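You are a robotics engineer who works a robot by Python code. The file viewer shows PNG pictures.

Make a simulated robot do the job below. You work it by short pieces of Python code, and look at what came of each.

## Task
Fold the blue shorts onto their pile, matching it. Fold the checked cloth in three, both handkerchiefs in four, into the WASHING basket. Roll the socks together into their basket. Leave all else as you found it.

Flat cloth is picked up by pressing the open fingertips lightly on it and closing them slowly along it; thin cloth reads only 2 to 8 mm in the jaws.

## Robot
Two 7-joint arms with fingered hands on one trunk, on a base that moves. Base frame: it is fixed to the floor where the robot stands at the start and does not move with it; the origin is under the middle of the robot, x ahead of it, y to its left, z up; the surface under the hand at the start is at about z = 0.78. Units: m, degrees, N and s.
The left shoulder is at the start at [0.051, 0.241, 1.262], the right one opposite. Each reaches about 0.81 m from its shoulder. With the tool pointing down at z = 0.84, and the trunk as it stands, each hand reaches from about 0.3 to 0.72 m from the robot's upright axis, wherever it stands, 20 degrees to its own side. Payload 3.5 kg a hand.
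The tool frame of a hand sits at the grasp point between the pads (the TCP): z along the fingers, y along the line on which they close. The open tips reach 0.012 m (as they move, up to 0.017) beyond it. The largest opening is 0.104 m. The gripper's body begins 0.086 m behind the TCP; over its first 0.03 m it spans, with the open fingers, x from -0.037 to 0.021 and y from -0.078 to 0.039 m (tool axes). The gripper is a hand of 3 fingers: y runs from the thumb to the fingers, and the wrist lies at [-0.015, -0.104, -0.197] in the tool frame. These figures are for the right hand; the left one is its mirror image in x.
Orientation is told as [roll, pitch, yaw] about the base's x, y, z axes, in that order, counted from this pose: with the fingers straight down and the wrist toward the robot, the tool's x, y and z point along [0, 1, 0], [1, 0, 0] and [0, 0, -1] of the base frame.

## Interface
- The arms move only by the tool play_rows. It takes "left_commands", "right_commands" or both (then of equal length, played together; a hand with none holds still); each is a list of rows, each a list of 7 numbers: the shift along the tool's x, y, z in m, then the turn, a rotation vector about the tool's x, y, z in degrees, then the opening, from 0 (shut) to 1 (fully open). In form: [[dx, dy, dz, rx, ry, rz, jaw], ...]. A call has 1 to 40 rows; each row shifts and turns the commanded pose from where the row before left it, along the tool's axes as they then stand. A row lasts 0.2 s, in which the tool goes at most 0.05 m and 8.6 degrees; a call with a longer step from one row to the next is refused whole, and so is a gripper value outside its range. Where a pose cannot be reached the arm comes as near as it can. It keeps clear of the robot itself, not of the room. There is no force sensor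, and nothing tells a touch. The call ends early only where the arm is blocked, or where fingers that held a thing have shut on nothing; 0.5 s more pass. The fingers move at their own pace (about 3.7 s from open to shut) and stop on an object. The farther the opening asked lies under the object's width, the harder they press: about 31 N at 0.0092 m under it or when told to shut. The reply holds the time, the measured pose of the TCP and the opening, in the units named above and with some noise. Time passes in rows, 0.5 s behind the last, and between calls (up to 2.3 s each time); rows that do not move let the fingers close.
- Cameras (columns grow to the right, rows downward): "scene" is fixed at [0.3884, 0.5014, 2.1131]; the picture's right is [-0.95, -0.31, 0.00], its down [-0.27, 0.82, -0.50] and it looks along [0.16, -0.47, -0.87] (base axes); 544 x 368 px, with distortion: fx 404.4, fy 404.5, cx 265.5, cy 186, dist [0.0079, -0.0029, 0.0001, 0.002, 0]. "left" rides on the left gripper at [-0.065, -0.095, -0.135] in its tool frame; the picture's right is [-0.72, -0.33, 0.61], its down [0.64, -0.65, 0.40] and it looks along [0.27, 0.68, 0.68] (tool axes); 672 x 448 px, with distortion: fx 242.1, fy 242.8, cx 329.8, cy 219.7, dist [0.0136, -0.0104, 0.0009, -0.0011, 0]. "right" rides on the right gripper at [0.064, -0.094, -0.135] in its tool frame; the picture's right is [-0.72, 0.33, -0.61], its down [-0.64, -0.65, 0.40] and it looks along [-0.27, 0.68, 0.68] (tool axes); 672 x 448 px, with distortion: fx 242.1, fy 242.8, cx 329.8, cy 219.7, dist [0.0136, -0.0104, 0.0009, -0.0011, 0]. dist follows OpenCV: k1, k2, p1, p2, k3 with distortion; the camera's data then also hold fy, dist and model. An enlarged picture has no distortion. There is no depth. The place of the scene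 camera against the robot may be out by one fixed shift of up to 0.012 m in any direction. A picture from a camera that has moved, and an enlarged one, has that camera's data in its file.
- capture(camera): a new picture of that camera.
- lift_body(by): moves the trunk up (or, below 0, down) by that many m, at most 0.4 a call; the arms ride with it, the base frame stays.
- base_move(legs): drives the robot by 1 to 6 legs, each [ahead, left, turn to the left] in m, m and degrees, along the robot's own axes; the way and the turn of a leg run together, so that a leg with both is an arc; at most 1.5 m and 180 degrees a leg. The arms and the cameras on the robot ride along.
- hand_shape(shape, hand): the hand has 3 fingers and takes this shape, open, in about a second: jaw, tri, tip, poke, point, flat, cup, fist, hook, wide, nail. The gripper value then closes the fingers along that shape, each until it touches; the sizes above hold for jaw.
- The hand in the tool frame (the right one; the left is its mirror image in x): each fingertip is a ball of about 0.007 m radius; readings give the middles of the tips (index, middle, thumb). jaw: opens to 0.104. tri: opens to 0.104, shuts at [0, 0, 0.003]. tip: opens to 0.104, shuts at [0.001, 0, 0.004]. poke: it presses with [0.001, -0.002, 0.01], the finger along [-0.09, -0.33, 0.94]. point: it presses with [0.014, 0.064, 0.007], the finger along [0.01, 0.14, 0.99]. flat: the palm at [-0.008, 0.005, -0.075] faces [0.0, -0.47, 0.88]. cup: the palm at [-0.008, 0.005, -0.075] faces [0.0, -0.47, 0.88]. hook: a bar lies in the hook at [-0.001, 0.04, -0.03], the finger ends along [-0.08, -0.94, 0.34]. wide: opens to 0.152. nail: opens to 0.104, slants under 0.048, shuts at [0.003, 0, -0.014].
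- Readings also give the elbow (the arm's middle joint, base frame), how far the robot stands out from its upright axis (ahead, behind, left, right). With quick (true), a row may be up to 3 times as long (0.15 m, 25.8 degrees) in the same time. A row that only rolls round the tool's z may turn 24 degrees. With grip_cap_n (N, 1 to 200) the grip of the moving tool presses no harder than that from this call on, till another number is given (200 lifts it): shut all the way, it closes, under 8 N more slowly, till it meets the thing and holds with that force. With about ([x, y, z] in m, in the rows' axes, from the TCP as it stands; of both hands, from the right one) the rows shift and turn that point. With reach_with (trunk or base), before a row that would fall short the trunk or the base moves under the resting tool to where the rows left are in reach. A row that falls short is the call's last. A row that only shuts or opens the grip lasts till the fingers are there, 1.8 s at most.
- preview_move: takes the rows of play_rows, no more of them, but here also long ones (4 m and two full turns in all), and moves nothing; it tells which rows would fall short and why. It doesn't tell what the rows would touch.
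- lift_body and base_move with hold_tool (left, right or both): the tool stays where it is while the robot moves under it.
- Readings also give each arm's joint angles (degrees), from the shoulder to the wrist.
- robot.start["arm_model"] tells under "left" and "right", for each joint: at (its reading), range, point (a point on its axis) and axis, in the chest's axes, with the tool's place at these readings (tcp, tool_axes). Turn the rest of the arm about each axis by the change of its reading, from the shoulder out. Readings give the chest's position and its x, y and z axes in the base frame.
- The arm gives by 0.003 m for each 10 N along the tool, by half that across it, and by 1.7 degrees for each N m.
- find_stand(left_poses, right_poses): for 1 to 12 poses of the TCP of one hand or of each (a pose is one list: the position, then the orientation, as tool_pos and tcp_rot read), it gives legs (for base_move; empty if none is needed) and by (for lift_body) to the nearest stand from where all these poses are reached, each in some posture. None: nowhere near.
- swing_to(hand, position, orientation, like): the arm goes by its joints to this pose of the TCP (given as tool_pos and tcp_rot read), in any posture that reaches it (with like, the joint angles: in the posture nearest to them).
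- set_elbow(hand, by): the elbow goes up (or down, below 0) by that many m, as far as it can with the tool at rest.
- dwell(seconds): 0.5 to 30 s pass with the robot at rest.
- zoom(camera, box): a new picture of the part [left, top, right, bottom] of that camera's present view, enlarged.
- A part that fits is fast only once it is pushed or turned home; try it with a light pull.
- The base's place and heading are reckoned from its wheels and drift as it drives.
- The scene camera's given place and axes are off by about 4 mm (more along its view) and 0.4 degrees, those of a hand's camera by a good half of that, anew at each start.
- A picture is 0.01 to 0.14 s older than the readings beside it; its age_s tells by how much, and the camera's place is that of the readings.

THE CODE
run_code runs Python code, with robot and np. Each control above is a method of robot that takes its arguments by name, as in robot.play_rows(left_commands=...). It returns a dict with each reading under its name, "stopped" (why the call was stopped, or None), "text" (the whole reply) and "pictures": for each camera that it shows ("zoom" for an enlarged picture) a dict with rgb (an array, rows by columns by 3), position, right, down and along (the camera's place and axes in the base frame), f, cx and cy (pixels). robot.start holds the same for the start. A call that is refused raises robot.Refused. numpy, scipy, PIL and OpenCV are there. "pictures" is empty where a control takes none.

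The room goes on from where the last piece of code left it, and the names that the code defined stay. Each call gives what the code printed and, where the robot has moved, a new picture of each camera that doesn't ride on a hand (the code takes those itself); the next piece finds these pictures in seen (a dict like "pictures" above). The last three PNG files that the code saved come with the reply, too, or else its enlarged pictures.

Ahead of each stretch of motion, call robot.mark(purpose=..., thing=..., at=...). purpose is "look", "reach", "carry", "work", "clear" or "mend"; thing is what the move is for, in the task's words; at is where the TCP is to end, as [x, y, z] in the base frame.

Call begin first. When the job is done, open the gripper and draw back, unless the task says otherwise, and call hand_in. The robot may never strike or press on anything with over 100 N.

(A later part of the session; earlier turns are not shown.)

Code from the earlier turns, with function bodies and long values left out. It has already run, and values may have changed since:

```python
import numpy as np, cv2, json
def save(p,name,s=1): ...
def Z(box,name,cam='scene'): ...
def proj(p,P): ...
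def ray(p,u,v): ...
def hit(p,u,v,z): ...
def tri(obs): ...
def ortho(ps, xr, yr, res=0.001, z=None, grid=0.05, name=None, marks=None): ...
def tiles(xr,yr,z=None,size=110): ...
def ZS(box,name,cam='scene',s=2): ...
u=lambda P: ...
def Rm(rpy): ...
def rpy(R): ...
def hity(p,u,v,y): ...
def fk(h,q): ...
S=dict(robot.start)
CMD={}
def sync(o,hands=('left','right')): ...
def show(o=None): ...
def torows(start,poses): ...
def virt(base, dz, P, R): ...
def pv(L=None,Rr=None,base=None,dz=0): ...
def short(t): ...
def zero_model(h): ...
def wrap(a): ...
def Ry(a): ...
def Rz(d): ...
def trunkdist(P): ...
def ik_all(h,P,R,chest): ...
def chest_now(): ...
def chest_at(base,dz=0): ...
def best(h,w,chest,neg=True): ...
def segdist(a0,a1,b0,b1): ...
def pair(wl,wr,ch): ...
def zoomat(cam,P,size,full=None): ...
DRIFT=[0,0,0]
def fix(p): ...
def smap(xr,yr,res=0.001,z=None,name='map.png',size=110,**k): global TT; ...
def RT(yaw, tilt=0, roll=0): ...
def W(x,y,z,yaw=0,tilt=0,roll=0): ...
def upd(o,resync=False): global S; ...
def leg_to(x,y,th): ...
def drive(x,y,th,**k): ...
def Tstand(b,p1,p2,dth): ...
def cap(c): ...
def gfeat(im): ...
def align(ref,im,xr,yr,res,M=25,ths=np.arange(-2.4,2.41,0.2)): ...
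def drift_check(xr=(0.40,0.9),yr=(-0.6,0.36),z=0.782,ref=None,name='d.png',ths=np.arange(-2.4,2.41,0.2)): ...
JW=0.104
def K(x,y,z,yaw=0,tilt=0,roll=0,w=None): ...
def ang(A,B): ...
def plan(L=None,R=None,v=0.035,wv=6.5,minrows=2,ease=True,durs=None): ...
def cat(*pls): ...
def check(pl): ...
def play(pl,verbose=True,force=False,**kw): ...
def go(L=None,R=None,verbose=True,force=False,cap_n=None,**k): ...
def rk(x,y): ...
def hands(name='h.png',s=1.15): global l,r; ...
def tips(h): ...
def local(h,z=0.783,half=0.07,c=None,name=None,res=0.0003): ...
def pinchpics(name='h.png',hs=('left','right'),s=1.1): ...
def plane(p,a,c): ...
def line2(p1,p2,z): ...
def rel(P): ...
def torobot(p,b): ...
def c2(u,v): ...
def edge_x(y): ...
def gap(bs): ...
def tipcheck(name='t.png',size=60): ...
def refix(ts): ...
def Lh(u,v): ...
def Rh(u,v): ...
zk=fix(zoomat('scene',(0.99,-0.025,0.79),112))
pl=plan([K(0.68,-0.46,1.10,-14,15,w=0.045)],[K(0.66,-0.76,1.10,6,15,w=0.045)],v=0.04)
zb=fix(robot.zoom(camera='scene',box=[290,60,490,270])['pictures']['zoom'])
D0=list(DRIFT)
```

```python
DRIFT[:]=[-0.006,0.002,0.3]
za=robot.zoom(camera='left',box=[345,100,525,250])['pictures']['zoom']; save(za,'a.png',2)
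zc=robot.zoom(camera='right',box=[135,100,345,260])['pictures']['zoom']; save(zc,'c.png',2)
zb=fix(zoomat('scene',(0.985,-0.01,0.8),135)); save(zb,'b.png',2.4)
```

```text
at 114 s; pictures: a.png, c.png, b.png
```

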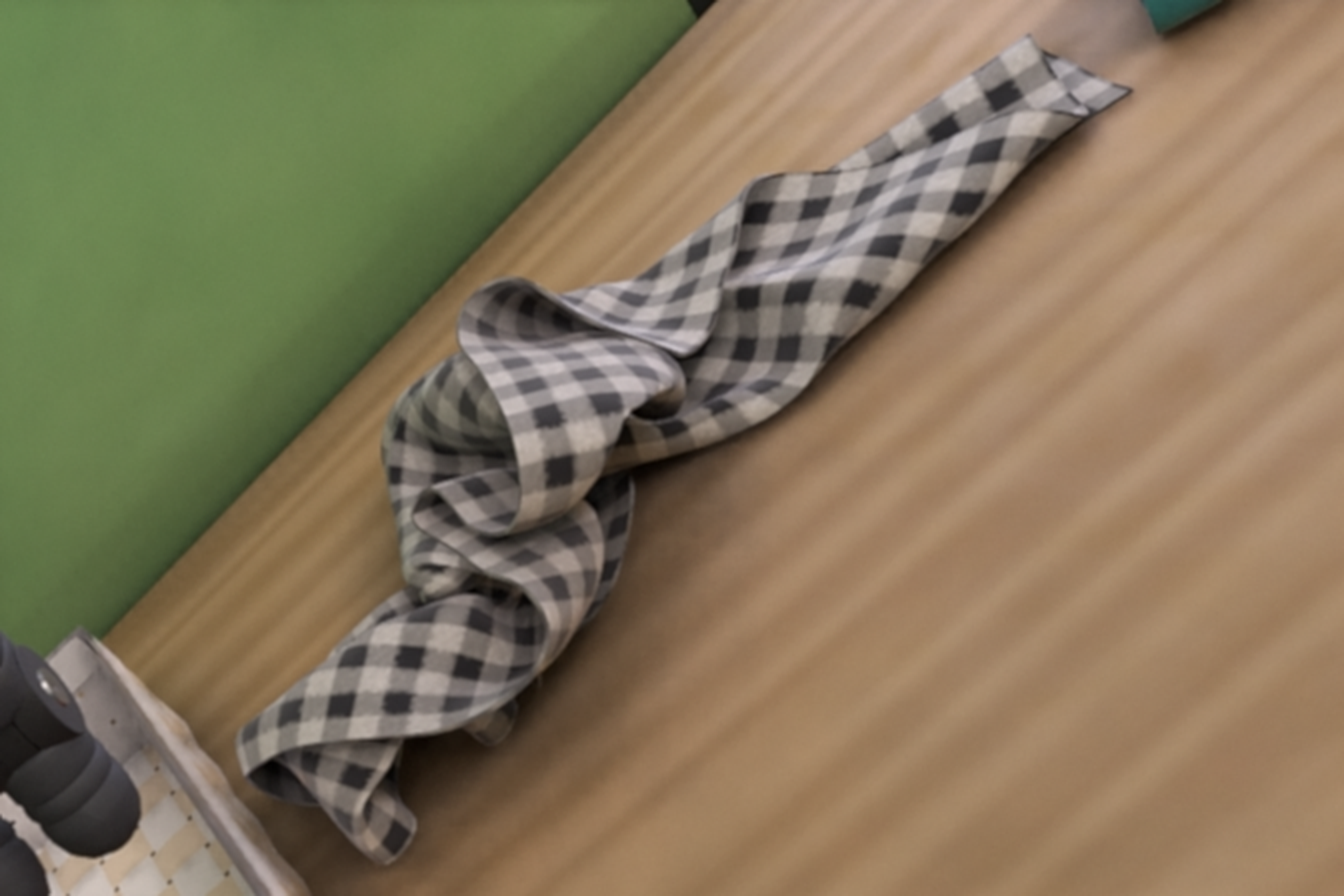

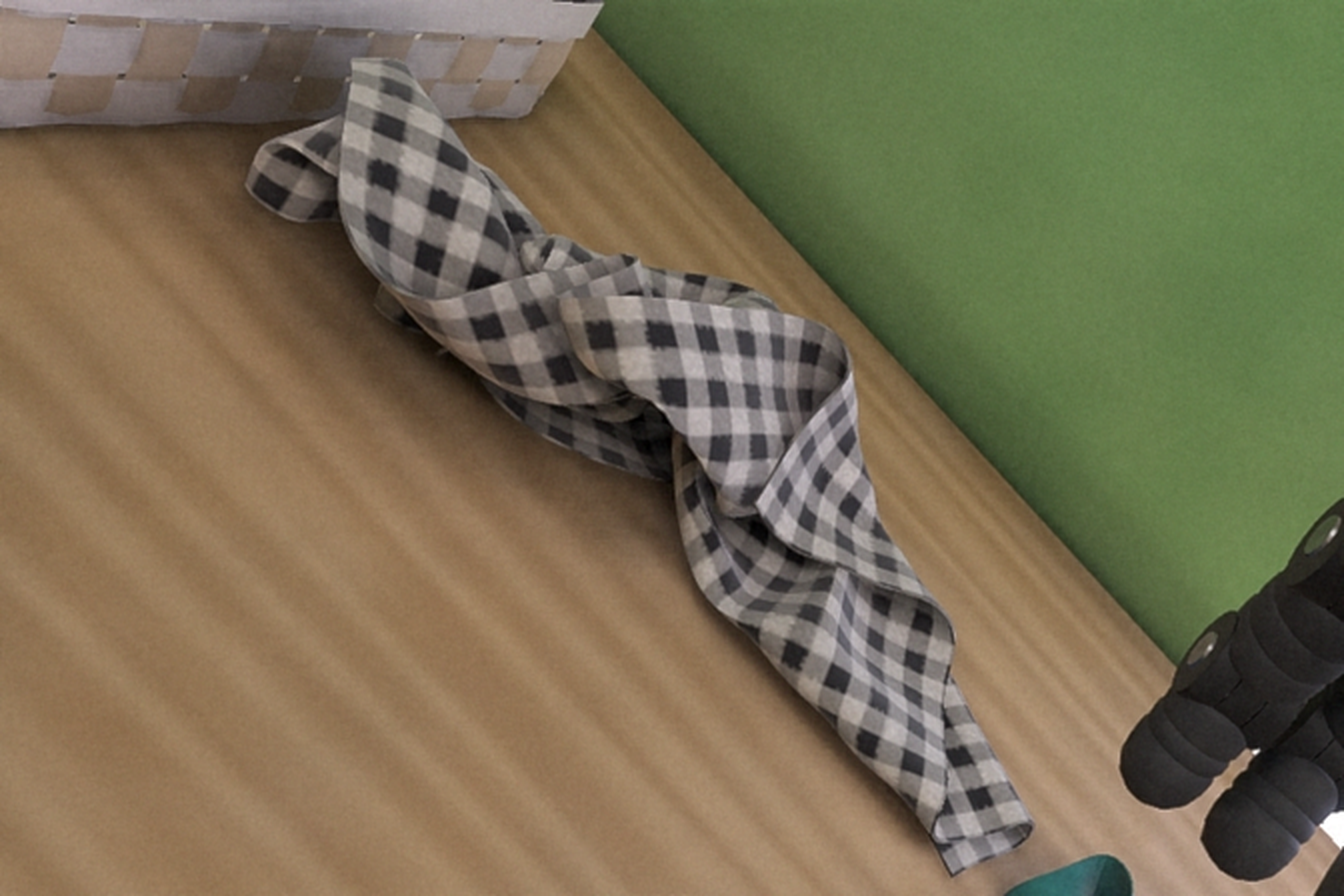

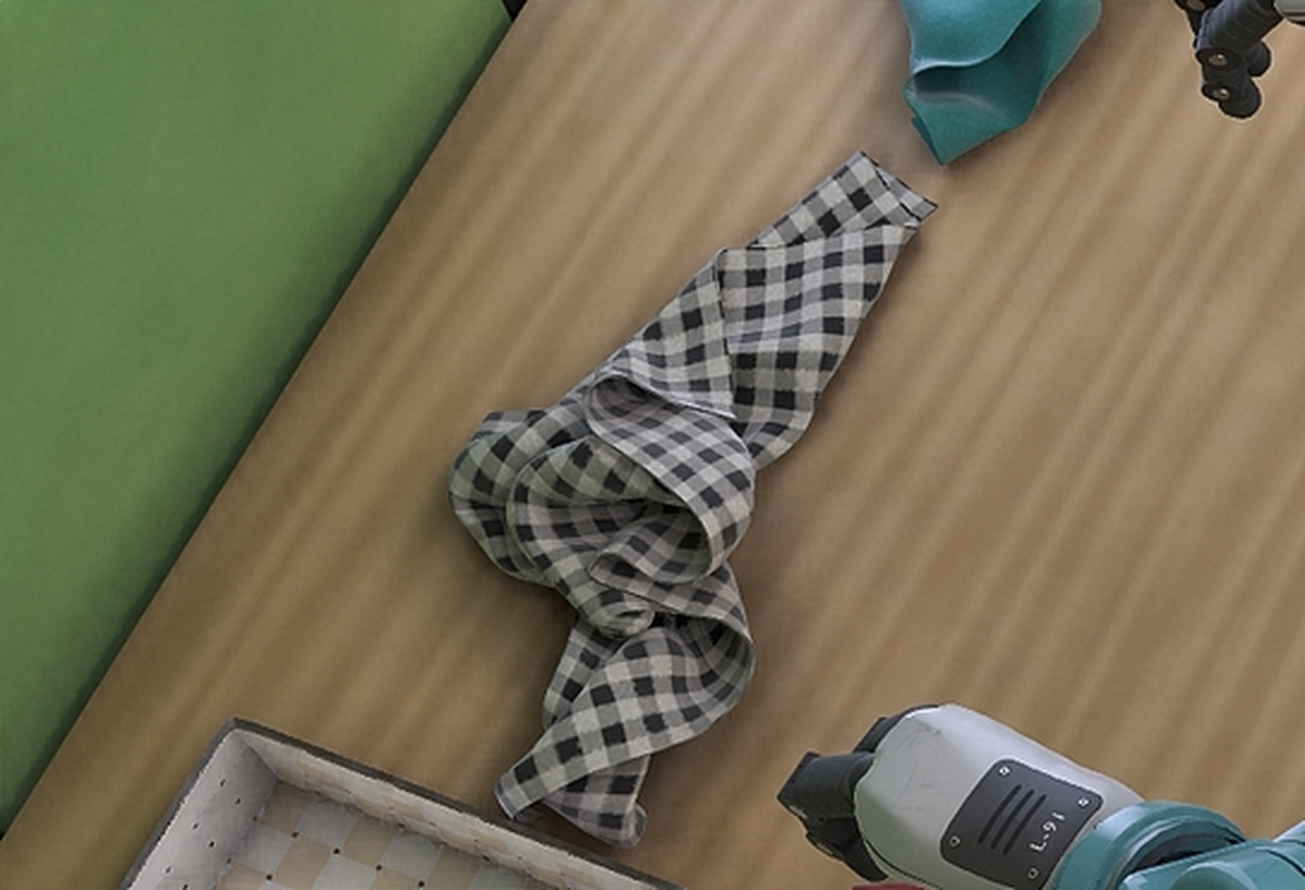

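```python
def T3(a_=None,b_=None,c_=None,sa=2,sb=2.4,sc_=2):
    obs=[]
    if a_: obs.append((za,(a_[0]+.5)/sa-.5,(a_[1]+.5)/sa-.5))
    if b_: obs.append((zb,(b_[0]+.5)/sb-.5,(b_[1]+.5)/sb-.5))
    if c_: obs.append((zc,(c_[0]+.5)/sc_-.5,(c_[1]+.5)/sc_-.5))
    X,e=tri(obs); return X.round(4),np.round(np.array(e)*1000,1)
print('C',T3((1131,92),(937,205),(953,876)))
print('C far',T3((1028,37),(862,151),(1033,830)))
print('C roll',T3((1088,114),(918,229),(933,833)))
print('A',T3((688,358),(735,417),(757,503)))
print('fold AC',T3((765,177),(722,250),(952,625)))
print('loop',T3((500,281),(598,380),(835,330)))
print('lobe',T3((505,533),(695,580),(568,298)))
print('B end',T3((238,745),(497,790),(380,58)))
```

```text
C (array([ 0.9411, -0.1595,  0.7803]), array([2.2, 1. , 1.7]))
C far (array([ 0.9767, -0.1695,  0.7883]), array([1.1, 0.5, 0.9]))
C roll (array([ 0.9407, -0.1451,  0.7865]), array([3. , 1. , 2.1]))
A (array([ 0.963 , -0.0364,  0.8084]), array([3.7, 1.4, 2.8]))
fold AC (array([ 1.0024, -0.1025,  0.8033]), array([2.3, 1.7, 1.7]))
loop (array([ 0.9955, -0.0163,  0.8519]), array([5.7, 3.5, 4.2]))
lobe (array([0.9415, 0.0357, 0.8263]), array([3.1, 0.8, 3.2]))
B end (array([0.9735, 0.129 , 0.8173]), array([2.6, 1.6, 1.9]))
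at 114 s; pictures: none, as the robot has not moved
```

```python
robot.mark(purpose='reach',thing='checked cloth, its right end',at=[0.962,-0.150,0.789])
pl=plan(R=[K(0.91,-0.15,0.89,3,12,w=0.045),K(0.958,-0.15,0.825,-2,6),K(0.962,-0.150,0.7888,-3,3)],v=[0.035,0.025,0.01])
print(check(pl)); print(best('right',W(0.962,-0.15,0.789,-3,3),chest_now()))
```

```text
(14, 'every row is in reach')
(np.float64(17.683084031676202), array([  97.5201,    6.2572, -129.2759,   32.6831,   93.6745,  -31.9518,   44.0824,   17.6831,    0.5944,   -0.2287,    1.0791,    0.8468,   -0.159 ,
          0.9805]))
at 114 s; pictures: scene
```

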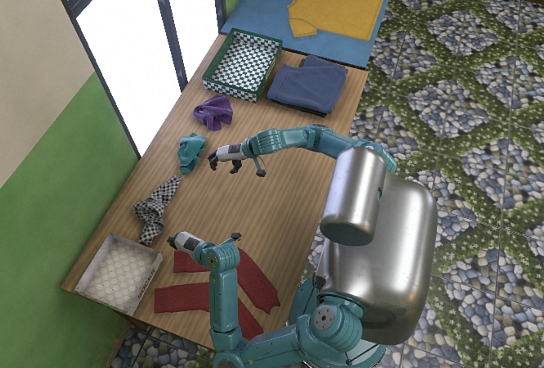

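```python
o=play(pl); print(tips('right')); pinchpics('a.png',('right',))
def shut(h,n=None,dz=0.0,**k):
    hs=[h] if isinstance(h,str) else h
    n=n or int(max(CMD[x][2] for x in hs)*JW/0.0042)+1
    ks={x:[(CMD[x][0]+[0,0,dz],CMD[x][1],0.0),(CMD[x][0]+[0,0,dz],CMD[x][1],0.0)] for x in hs}
    o=go(ks.get('left'),ks.get('right'),durs=[n,1],ease=False,**k)
    for x in hs: print(x,S[x+'_fingertips'])
    return o
o=shut('right')
pinchpics('b.png',('right',))
```

```text
t 117.5 base [0.203, 0.0187, -0.2] chest [0.274, 0.0227, 1.1236]
left [0.7546, 0.1513, 0.9593] [0.0, -15.2, -10.0] w 0.0455 err [-0.5  0.1  0.4] q [59.3, 28.8, -39.0, 124.5, 24.9, -95.7, 42.6] el [0.511, 0.393, 0.952]
right [0.9621, -0.1493, 0.7923] [0.1, -3.1, -2.6] w 0.0455 err [0.1 0.7 3.5] q [75.7, 4.3, -39.6, 33.0, 21.4, -52.4, 24.4] el [0.575, -0.222, 1.007]
[[ 0.9918 -0.1441  0.7896]
 [ 0.9912 -0.1619  0.7895]
 [ 0.9315 -0.1483  0.788 ]]
t 120.9 base [0.203, 0.0187, -0.2] chest [0.2746, 0.0227, 1.1235]
left [0.755, 0.1514, 0.9591] [0.0, -15.1, -10.0] w 0.0455 err [-0.1  0.2  0.2] q [59.4, 28.8, -39.0, 124.6, 24.9, -95.8, 42.6] el [0.511, 0.393, 0.952]
right [0.9621, -0.15, 0.7889] [0.1, -3.1, -3.1] w 0.0035 err [0.1 0.  0.1] q [75.5, 4.2, -39.7, 32.8, 20.9, -52.2, 25.2] el [0.575, -0.222, 1.006]
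right [[0.0069, 0.0046, 0.0022], [-0.0135, 0.0078, 0.0022], [-0.0031, 0.0125, -0.0058]]
at 121 s; pictures: scene, a.png, b.png
```

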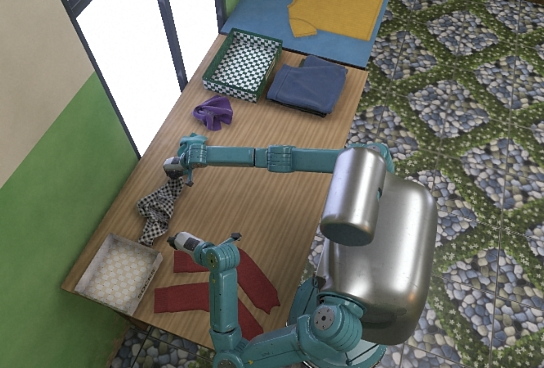

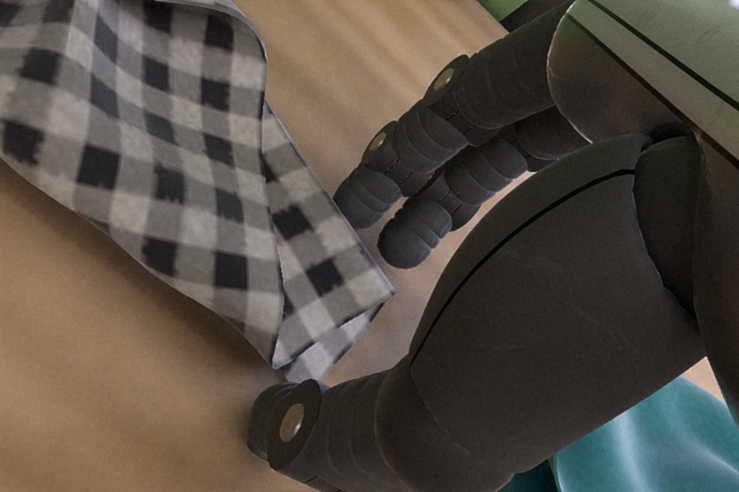

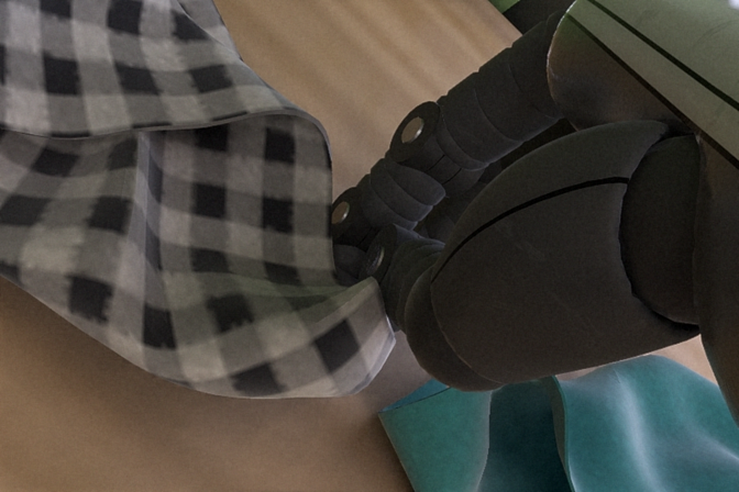

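```python
robot.mark(purpose='work',thing='checked cloth: lift it to hang free',at=[0.76,-0.13,1.2])
o=go(R=[K(0.955,-0.148,0.83,-3,5),K(0.92,-0.135,0.89,0,10)],v=0.02)
hands()
zb=fix(zoomat('scene',(0.95,-0.05,0.83),150)); save(zb,'b.png',2)
```

```text
t 123.3 base [0.203, 0.0187, -0.2] chest [0.2748, 0.0227, 1.1231]
left [0.7551, 0.1514, 0.959] [0.0, -15.1, -10.0] w 0.0455 err [0.  0.2 0.1] q [59.4, 28.8, -39.0, 124.6, 24.9, -95.8, 42.6] el [0.511, 0.393, 0.952]
right [0.9197, -0.1348, 0.8902] [-0.2, -10.0, -0.2] w 0.0032 err [-0.3  0.2  0.2] q [68.9, 16.1, -40.4, 74.8, 19.4, -73.3, 33.6] el [0.554, -0.284, 0.977]
at 123 s; pictures: scene, h.png, b.png
```

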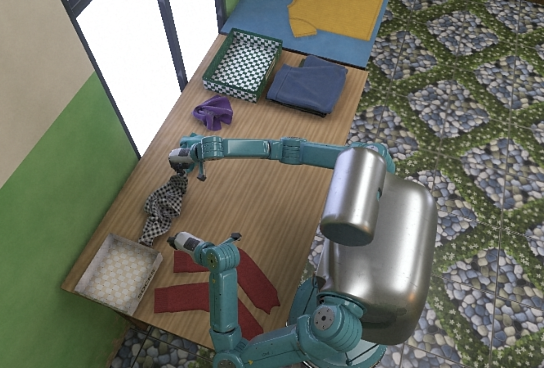

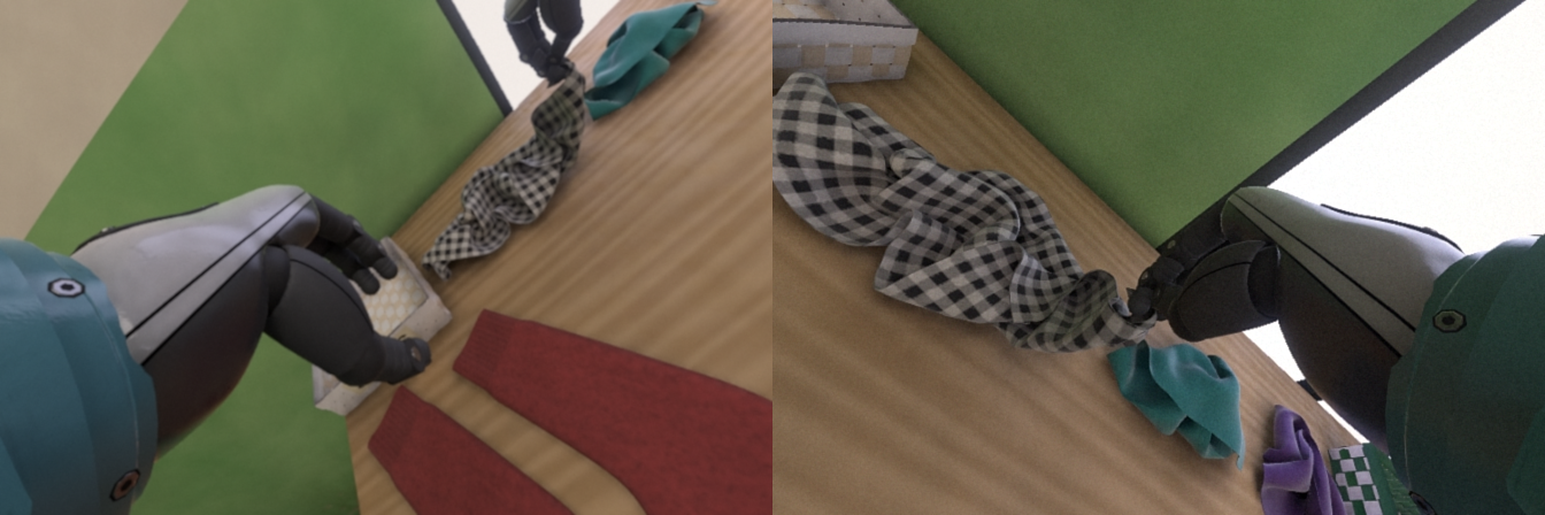

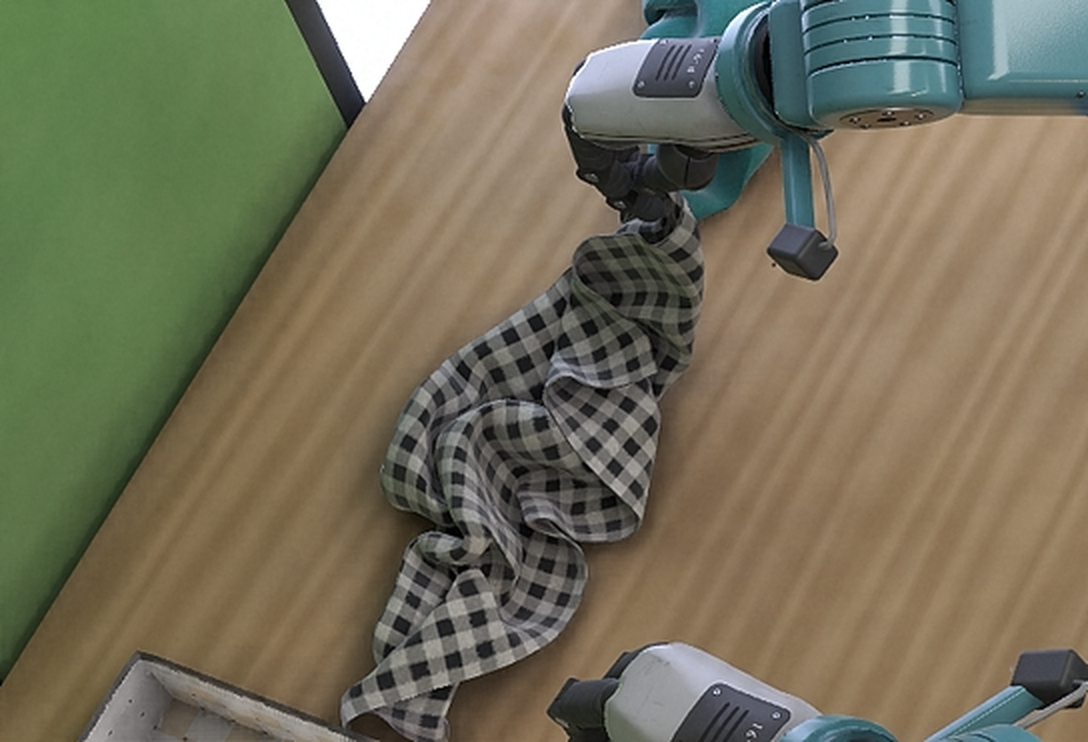

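```python
pl=plan(R=[K(0.86,-0.12,1.05,3,25),K(0.80,-0.12,1.27,6,50)],v=0.033)
print(check(pl)); o=play(pl)
hands()
zb=fix(zoomat('scene',(0.8,-0.12,1.05),150)); save(zb,'b.png',2)
```

```text
(14, 'every row is in reach')
STOPPED: stopped in row 11 (right hand): the held thing left the tool; the commanded pose is now the measured one
t 125.9 base [0.203, 0.0187, -0.2] chest [0.2746, 0.0228, 1.1232]
left [0.755, 0.1514, 0.9591] [0.0, -15.2, -10.0] w 0.0455 err [0. 0. 0.] q [59.4, 28.8, -39.0, 124.6, 24.9, -95.8, 42.6] el [0.511, 0.393, 0.952]
right [0.8183, -0.1199, 1.1913] [0.2, -41.0, 4.7] w 0.0 err [0. 0. 0.] q [82.8, 22.4, -32.3, 115.5, 18.7, -94.0, 37.4] el [0.5711, -0.319, 1.05]
t: 125.9
left_tool_pos: [0.755, 0.1514, 0.9591]
left_tcp_rot: [0.0, -15.2, -10.0]
left_grip_width: 0.0455
left_shape: jaw
left_fingertips: [[-0.0057, 0.03, 0.0036], [0.0114, 0.0292, 0.004], [-0.0003, -0.0303, 0.0029]]
left_joint angles: [59.4, 28.8, -39.0, 124.6, 24.9, -95.8, 42.6]
left_elbow: [0.511, 0.393, 0.952]
right_tool_pos: [0.8183, -0.1199, 1.1913]
right_tcp_rot: [0.2, -41.0, 4.7]
right_grip_width: 0.0
right_shape: jaw
right_fingertips: [[0.0073, 0.0037, 0.0048], [-0.0122, 0.0062, 0.0036], [-0.0014, 0.01, -0.0037]]
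right_joint angles: [82.8, 22.4, -32.3, 115.5, 18.7, -94.0, 37.4]
right
Traceback (most recent call last):
  File "code65", line 3, in <module>
    print(check(pl)); o=play(pl)
                        ~~~~^^^^
  File "code16", line 49, in play
    if o.get('stopped'): show(); print(o['text'][:600]); raise RuntimeError('stopped: '+str(o['stopped']))
                                                         ^^^^^^^^^^^^^^^^^^^^^^^^^^^^^^^^^^^^^^^^^^^^^^^^^
RuntimeError: stopped: stopped in row 11 (right hand): the held thing left the tool; the commanded pose is now the measured one
at 126 s; pictures: scene
```

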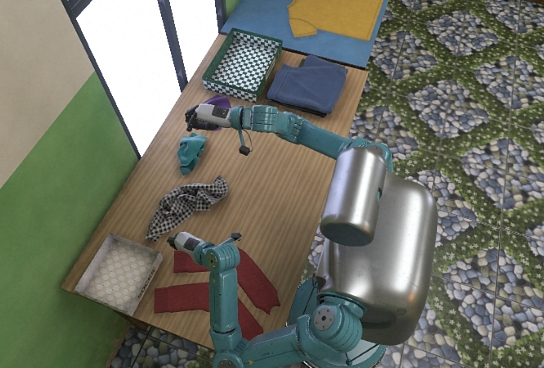

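```python
hands()
smap((0.70,1.06),(-0.25,0.16),0.00033,0.79,'b.png',size=80,grid=0.025);
za=robot.zoom(camera='left',box=[350,90,640,280])['pictures']['zoom']; save(za,'a.png',2)
```

```text
at 126 s; pictures: h.png, b.png, a.png
```

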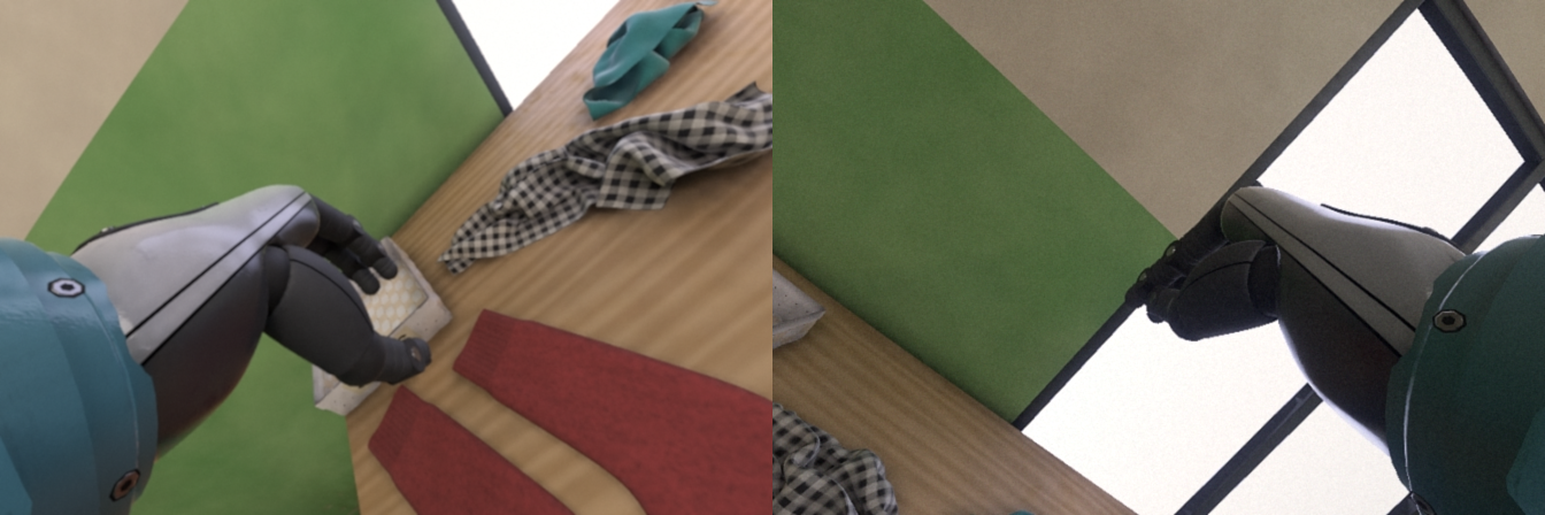

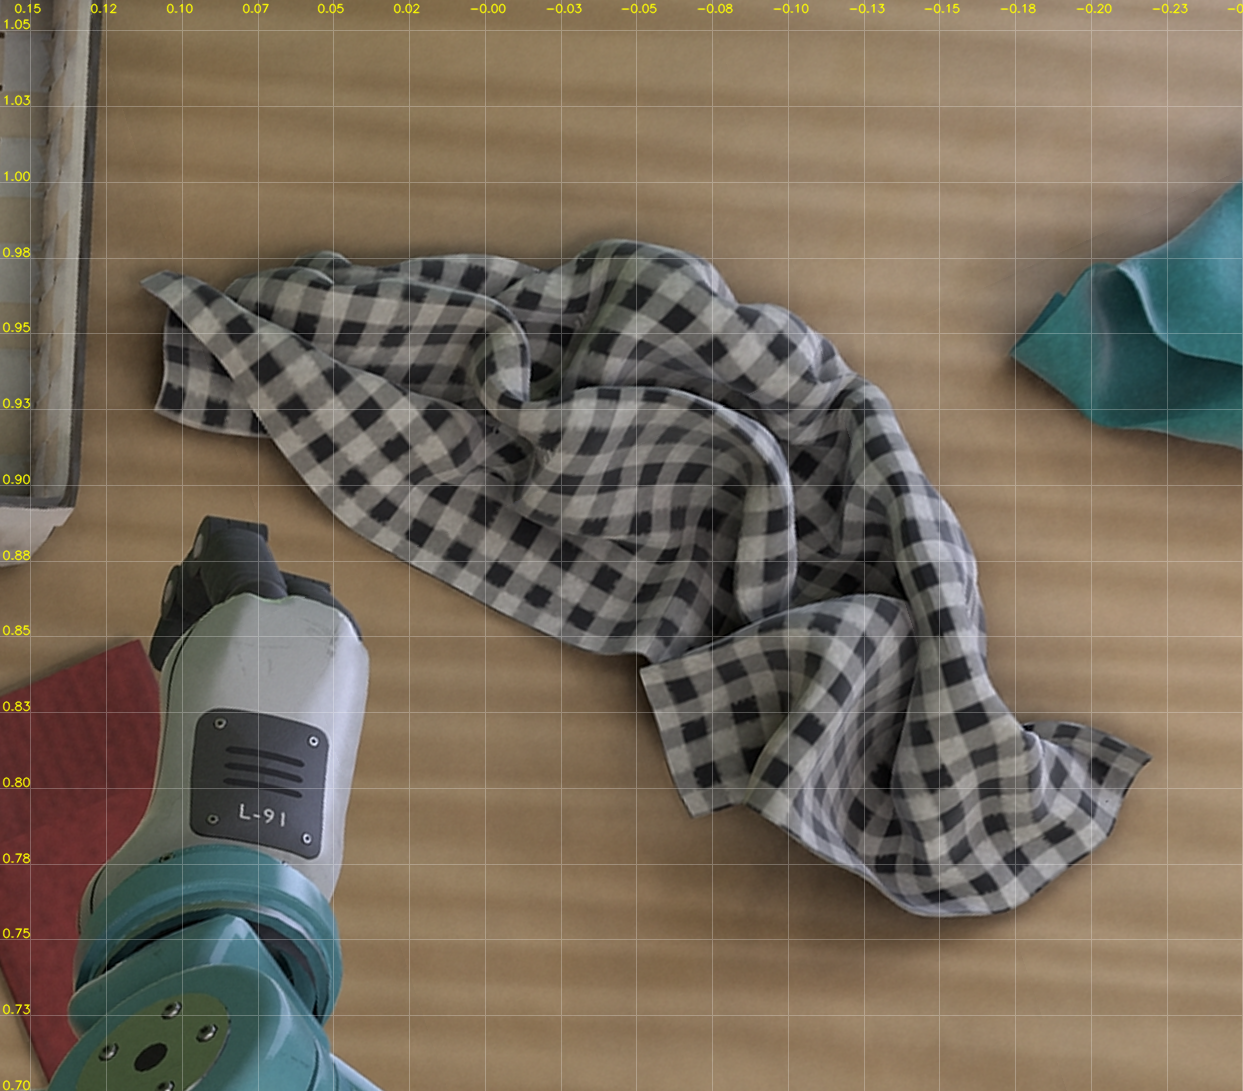

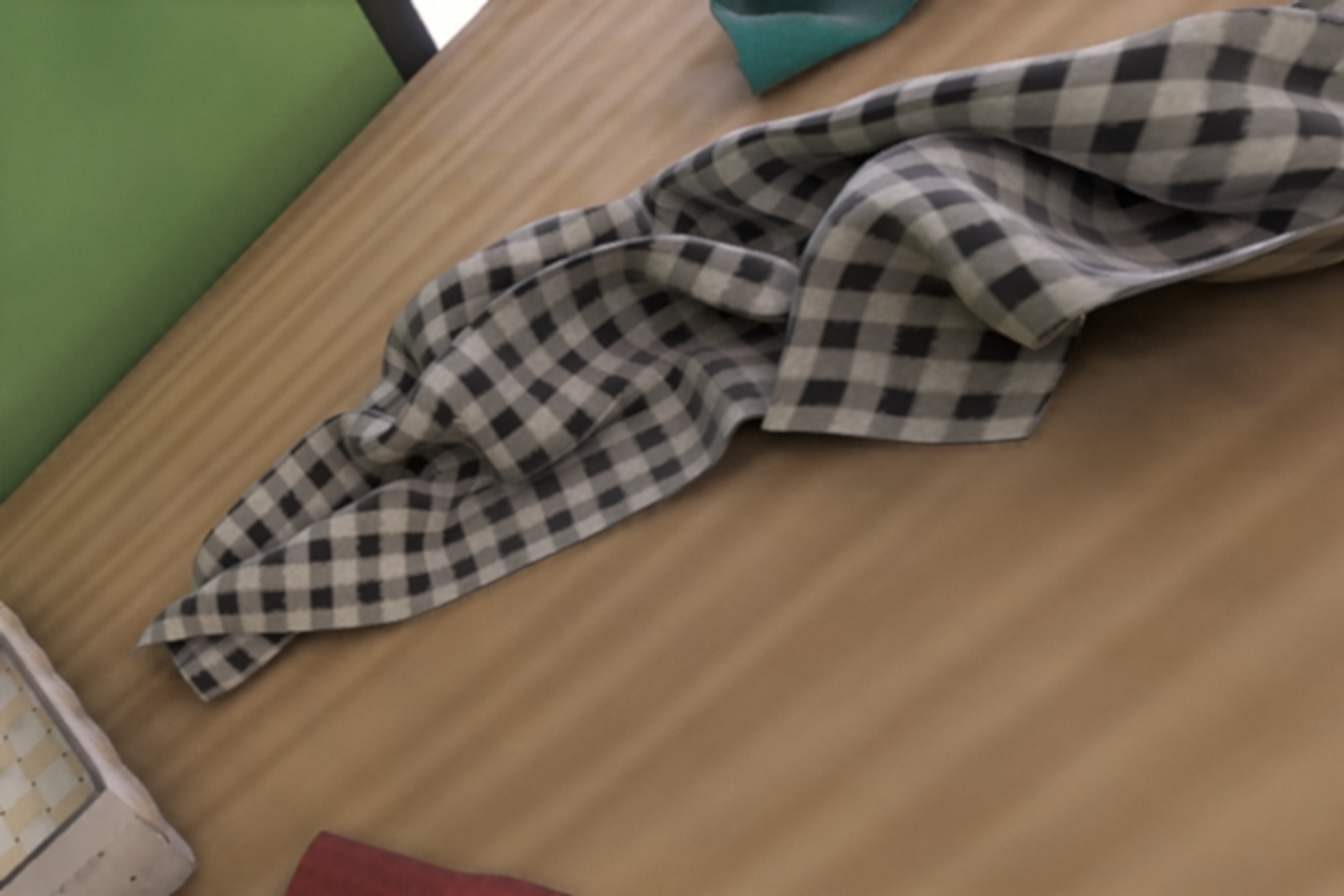

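```python
robot.mark(purpose='mend',thing='checked cloth: take its two corners',at=[0.79,-0.22,0.80])
CMD['right'][2]=0.0
pl=plan(R=[K(0.76,-0.25,0.93,10,8,w=0.03)],v=0.04)
print(check(pl)); o=play(pl)
hands()
zc=zoomat('right',(0.81,-0.14,0.79),300); save(zc,'c.png',2)
zb=fix(zoomat('scene',(0.81,-0.14,0.8),80)); save(zb,'b.png',2.4)
```

```text
(9, 'every row is in reach')
t 128.2 base [0.2031, 0.0187, -0.2] chest [0.2748, 0.0227, 1.1231]
left [0.7551, 0.1514, 0.959] [0.0, -15.1, -10.0] w 0.0455 err [ 0.1  0.  -0.1] q [59.4, 28.8, -39.0, 124.6, 24.9, -95.8, 42.6] el [0.511, 0.393, 0.952]
right [0.7601, -0.2505, 0.9296] [0.0, -8.0, 10.2] w 0.0299 err [ 0.1 -0.5 -0.4] q [47.1, 44.7, -18.9, 118.4, 43.3, -86.4, 25.0] el [0.445, -0.423, 0.955]
at 128 s; pictures: scene, h.png, c.png, b.png
```

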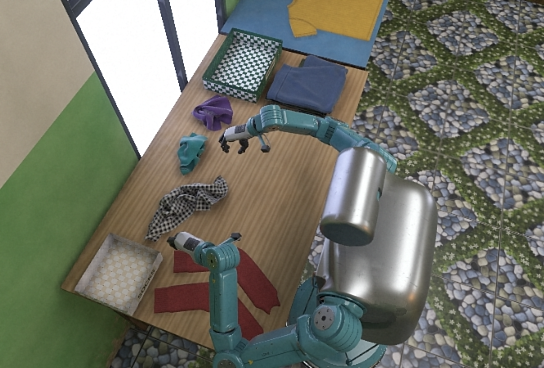

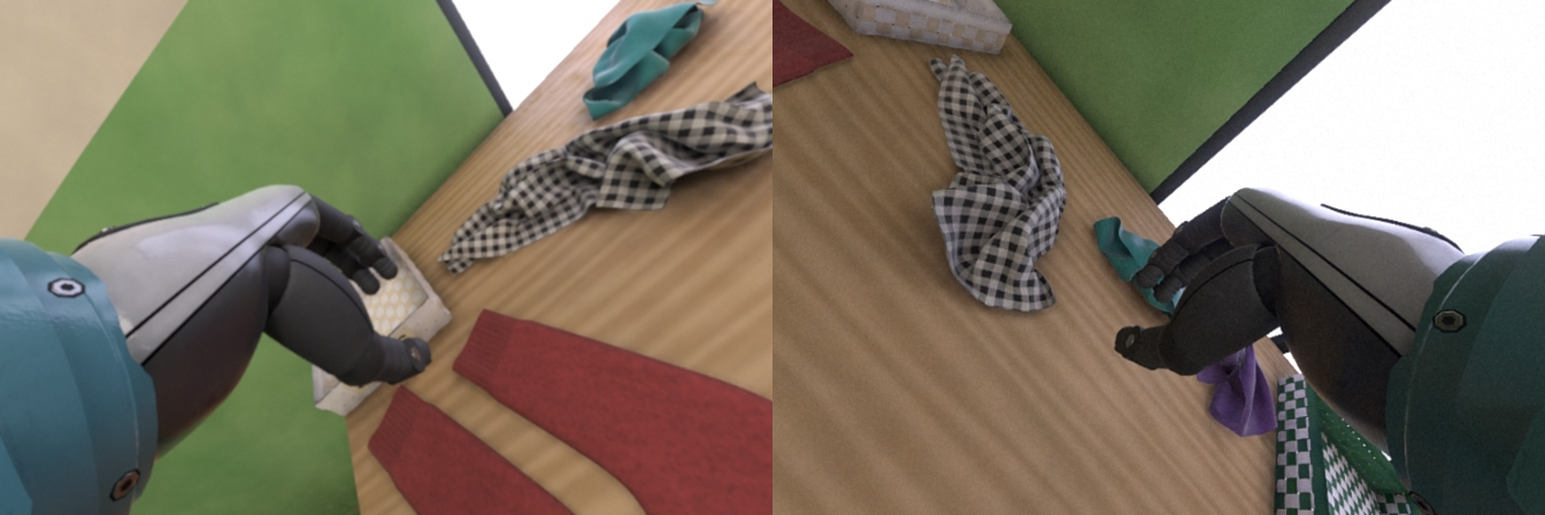

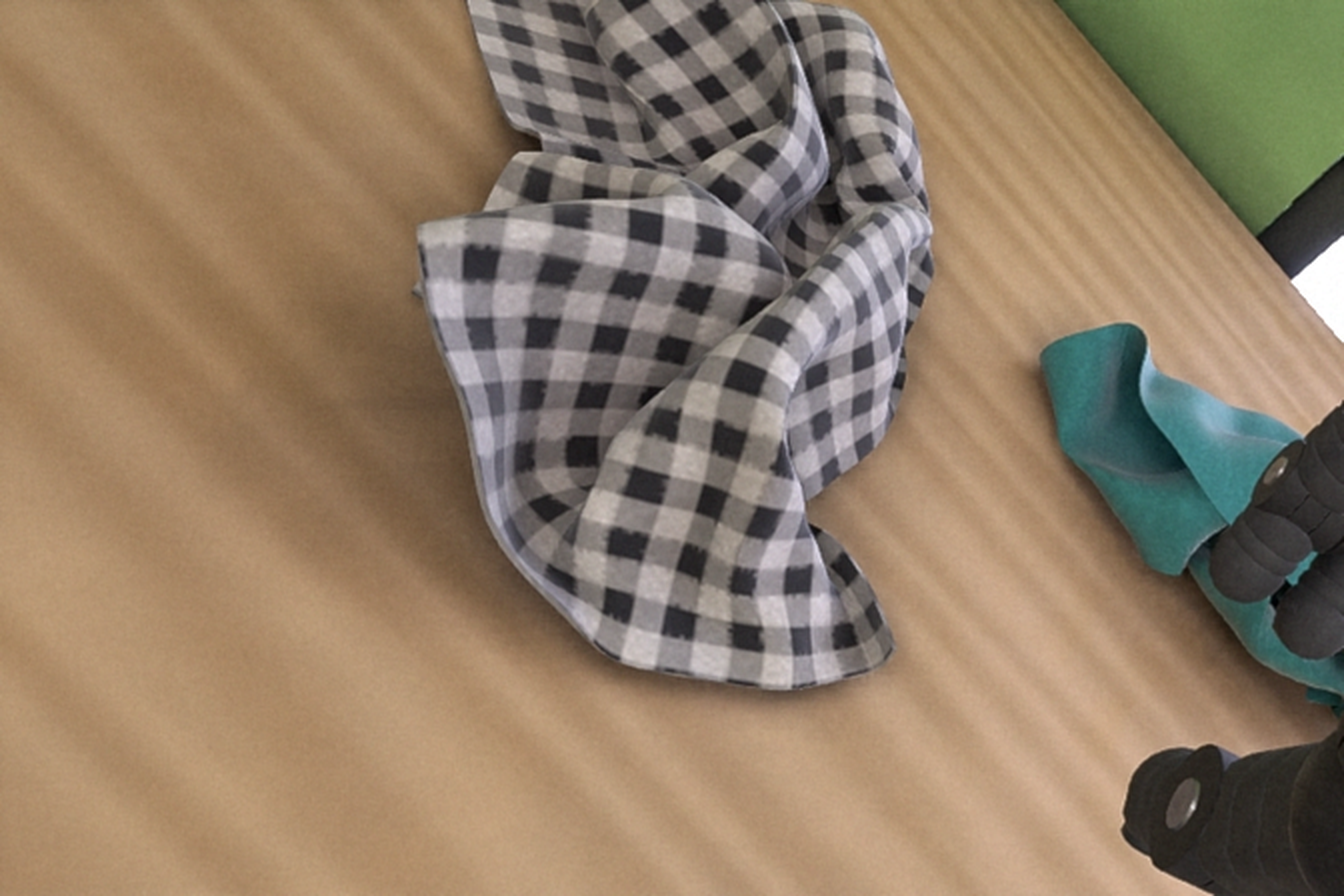

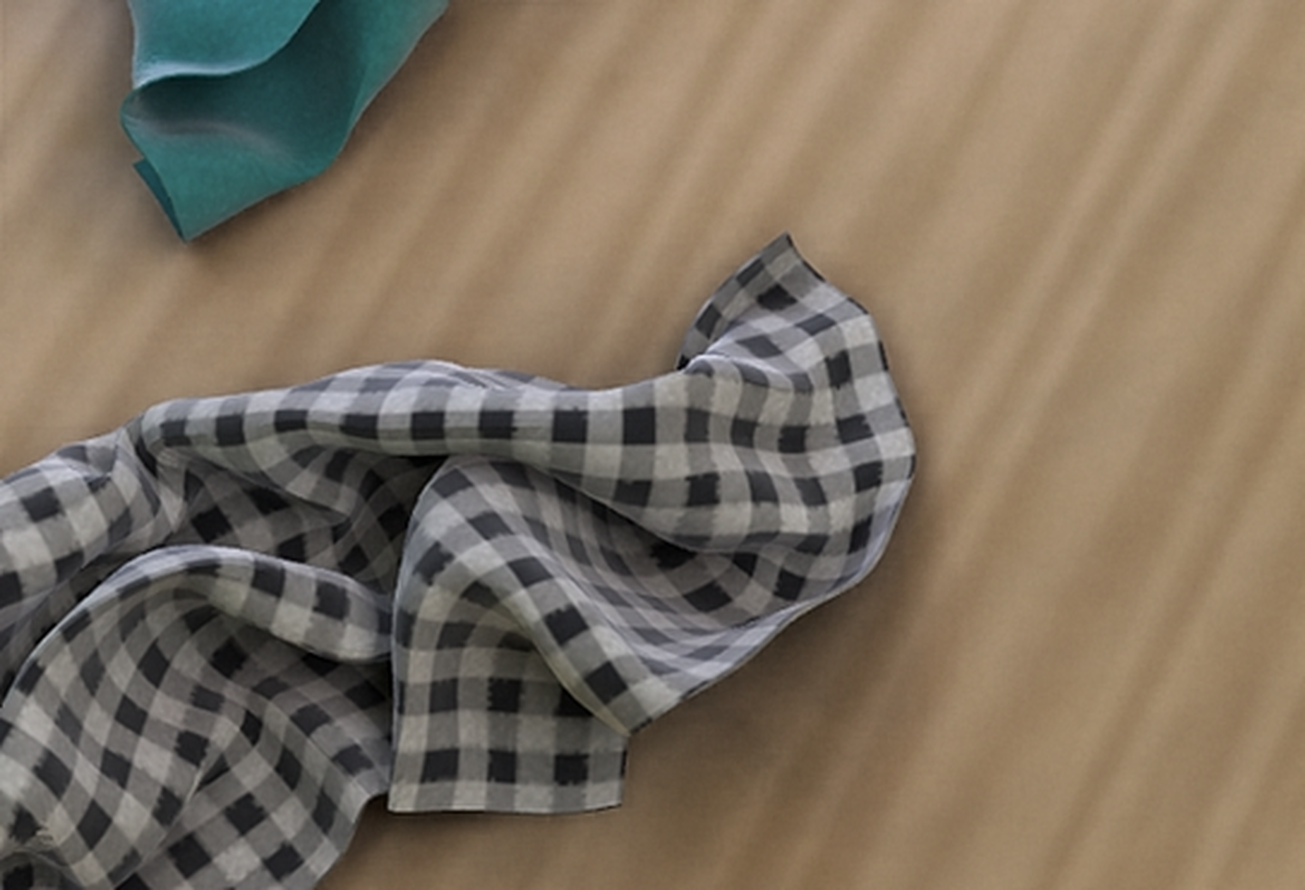

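```python
print('C',T3(None,(788,235),(893,652)))
print('hem1',T3(None,(870,315),(795,690)))
print('hem2',T3(None,(915,455),(610,660)))
print('S top',T3((1035,347),(640,730),(420,226)))
print("A'",T3((1028,440),(622,805),(413,291)))
print("fold",T3((765,428),(388,810),(518,152)))
print('CD',T3(None,(679,365),(812,524)))
print('ridge',T3(None,(700,360),(803,500)))
print('sq1',T3(None,(775,296),(845,635)),'sq2',T3(None,(758,342),(799,580)),'sq3',T3(None,(839,367),(748,636)))
ortho([zc],(0.74,0.86),(-0.25,-0.10),0.0002,0.79,name='a.png',grid=0.01);
```

```text
C (array([ 0.8076, -0.2154,  0.7981]), array([0.6, 0.6]))
hem1 (array([ 0.7845, -0.2055,  0.7909]), array([1.4, 1.4]))
hem2 (array([ 0.7604, -0.1733,  0.7902]), array([0.4, 0.4]))
S top (array([ 0.7868, -0.0753,  0.813 ]), array([2.5, 1.9, 2.2]))
A' (array([ 0.7932, -0.0723,  0.7801]), array([2.7, 0.5, 2.8]))
fold (array([ 0.8381, -0.0504,  0.7906]), array([2. , 0.8, 1.3]))
CD (array([ 0.8194, -0.1761,  0.7954]), array([0.5, 0.5]))
ridge (array([ 0.811 , -0.1715,  0.8106]), array([1.1, 1.1]))
sq1 (array([ 0.8072, -0.2038,  0.7889]), array([0.5, 0.5])) sq2 (array([ 0.8033, -0.1859,  0.7982]), array([0.3, 0.3])) sq3 (array([ 0.785 , -0.1884,  0.7935]), array([0.9, 0.9]))
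at 128 s; pictures: a.png
```

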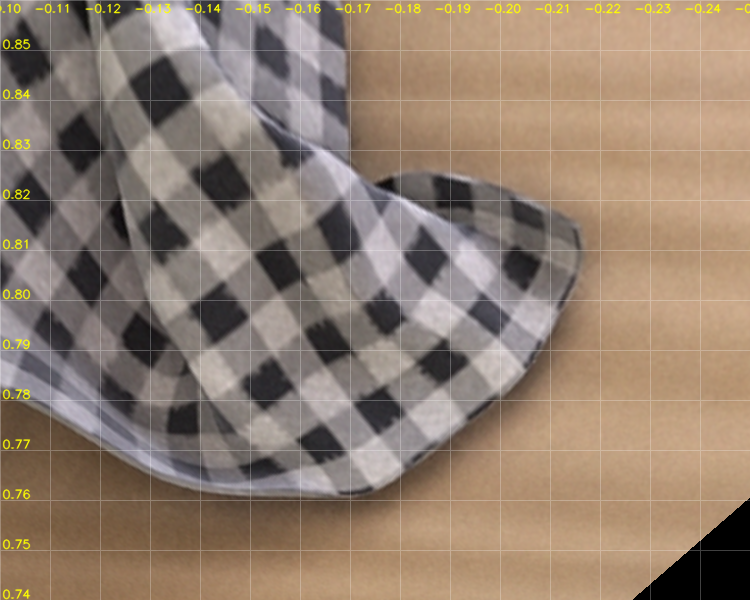

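```python
pl=plan(R=[K(0.79,-0.20,0.85,75,3,w=0.024),K(0.795,-0.187,0.815,98,2,w=0.024),K(0.795,-0.187,0.790,98,2)],v=[0.03,0.02,0.008],wv=7.5)
print(check(pl)); o=play(pl); print(tips('right')); pinchpics('a.png',('right',))
o=shut('right',cap_n=8)
pinchpics('b.png',('right',))
```

```text
(17, 'every row is in reach')
t 132.0 base [0.203, 0.0187, -0.2] chest [0.2744, 0.0227, 1.1232]
left [0.7548, 0.1513, 0.9591] [0.0, -15.2, -10.0] w 0.0455 err [-0.2 -0.1  0. ] q [59.4, 28.8, -39.0, 124.6, 24.9, -95.8, 42.6] el [0.511, 0.393, 0.952]
right [0.7955, -0.1866, 0.792] [-0.2, -1.9, 97.9] w 0.0255 err [0.5 0.4 2. ] q [69.2, 22.8, -37.0, 48.2, 81.4, -92.7, -86.5] el [0.547, -0.319, 0.985]
[[ 0.787  -0.1693  0.7885]
 [ 0.8036 -0.1659  0.7886]
 [ 0.798  -0.2066  0.7879]]
t 133.9 base [0.203, 0.0187, -0.2] chest [0.2747, 0.0227, 1.1231]
left [0.7551, 0.1513, 0.9591] [0.0, -15.1, -10.0] w 0.0455 err [ 0.1 -0.1  0. ] q [59.4, 28.8, -39.0, 124.6, 24.9, -95.8, 42.6] el [0.511, 0.393, 0.952]
right [0.7953, -0.1868, 0.7903] [-0.1, -1.9, 97.8] w 0.011 err [0.3 0.2 0.3] q [69.0, 22.8, -37.0, 48.1, 81.4, -92.6, -86.6] el [0.546, -0.319, 0.985]
right [[0.0062, 0.0071, 0.0024], [-0.0113, 0.0088, 0.0019], [0.0008, -0.0046, -0.0005]]
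at 134 s; pictures: scene, a.png, b.png
```

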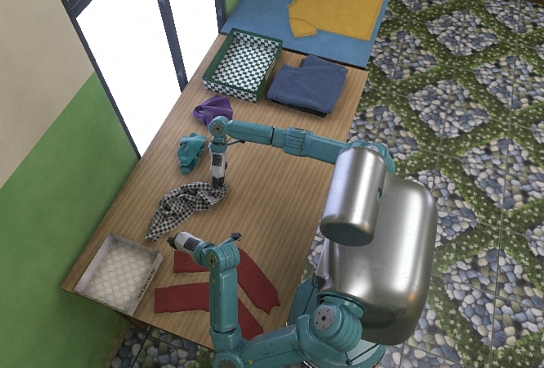

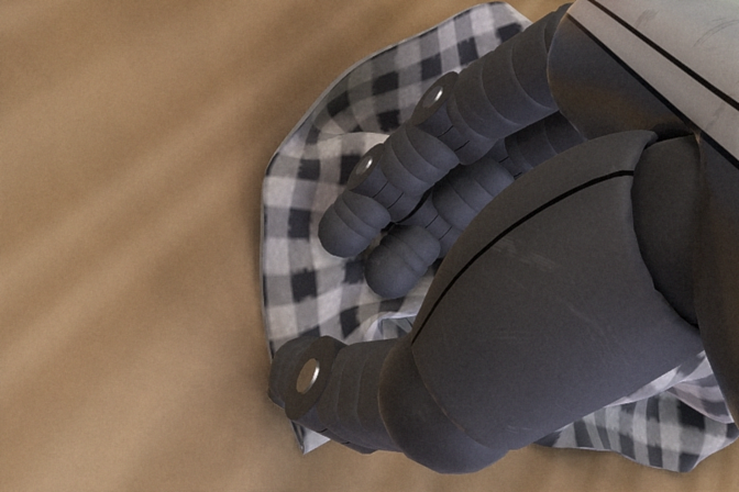

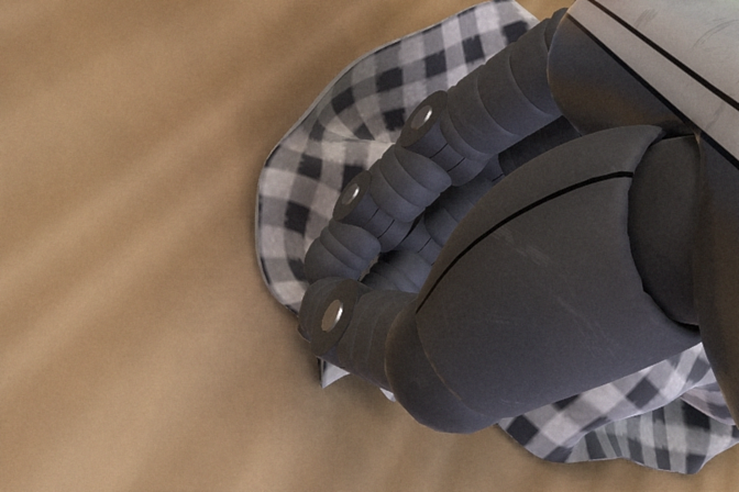

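```python
robot.mark(purpose='work',thing='checked cloth: draw the short edge out',at=[0.76,-0.27,0.85])
pl=plan([K(0.76,0.06,0.93,0,8,w=0.028),K(0.78,0.0,0.90,10,4,w=0.026)],[K(0.792,-0.195,0.82,92,2),K(0.765,-0.265,0.85,70,4)],v=[0.03,0.025])
print(check(pl)); o=play(pl); print(S['right_fingertips'])
hands()
zb=fix(zoomat('scene',(0.81,-0.14,0.8),110)); save(zb,'b.png',2.4)
```

```text
(9, 'every row is in reach')
STOPPED: stopped in row 6 (right hand): the held thing left the tool; the commanded pose is now the measured one
t 135.6 base [0.203, 0.0187, -0.2] chest [0.2747, 0.0229, 1.1232]
left [0.7638, 0.0402, 0.9218] [0.1, -6.8, 3.0] w 0.0264 err [0. 0. 0.] q [70.3, 8.5, -57.1, 103.7, 16.5, -106.0, 62.1] el [0.56, 0.284, 0.975]
right [0.7878, -0.2061, 0.8284] [0.1, -2.6, 85.8] w 0.0 err [0. 0. 0.] q [64.1, 30.4, -32.2, 64.9, 82.4, -90.6, -68.9] el [0.521, -0.357, 0.975]
t: 135.6
left_tool_pos: [0.7638, 0.0402, 0.9218]
left_tcp_rot: [0.1, -6.8, 3.0]
left_grip_width: 0.0264
left_shape: jaw
left_fingertips: [[-0.0061, 0.0203, 0.0035], [0.0096, 0.0208, 0.0037], [-0.0001, -0.0209, 0.0027]]
left_joint angles: [70.3, 8.5, -57.1, 103.7, 16.5, -106.0, 62.1]
left_elbow: [0.56, 0.284, 0.975]
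right_tool_pos: [0.7878, -0.2061, 0.8284]
right_tcp_rot: [0.1, -2.6, 85.8]
right_grip_width: 0.0
right_shape: jaw
right_fingertips: [[0.0054, 0.0047, 0.0034], [-0.0106, 0.0031, 0.0034], [0.0002, -0.0043, 0.0033]]
right_joint angles: [64.1, 30.4, -32.2, 64.9, 82.4, -90.6, -68.9]
righ
Traceback (most recent call last):
  File "code70", line 4, in <module>
    print(check(pl)); o=play(pl); print(S['right_fingertips'])
                        ~~~~^^^^
  File "code16", line 49, in play
    if o.get('stopped'): show(); print(o['text'][:600]); raise RuntimeError('stopped: '+str(o['stopped']))
                                                         ^^^^^^^^^^^^^^^^^^^^^^^^^^^^^^^^^^^^^^^^^^^^^^^^^
RuntimeError: stopped: stopped in row 6 (right hand): the held thing left the tool; the commanded pose is now the measured one
at 136 s; pictures: scene
```

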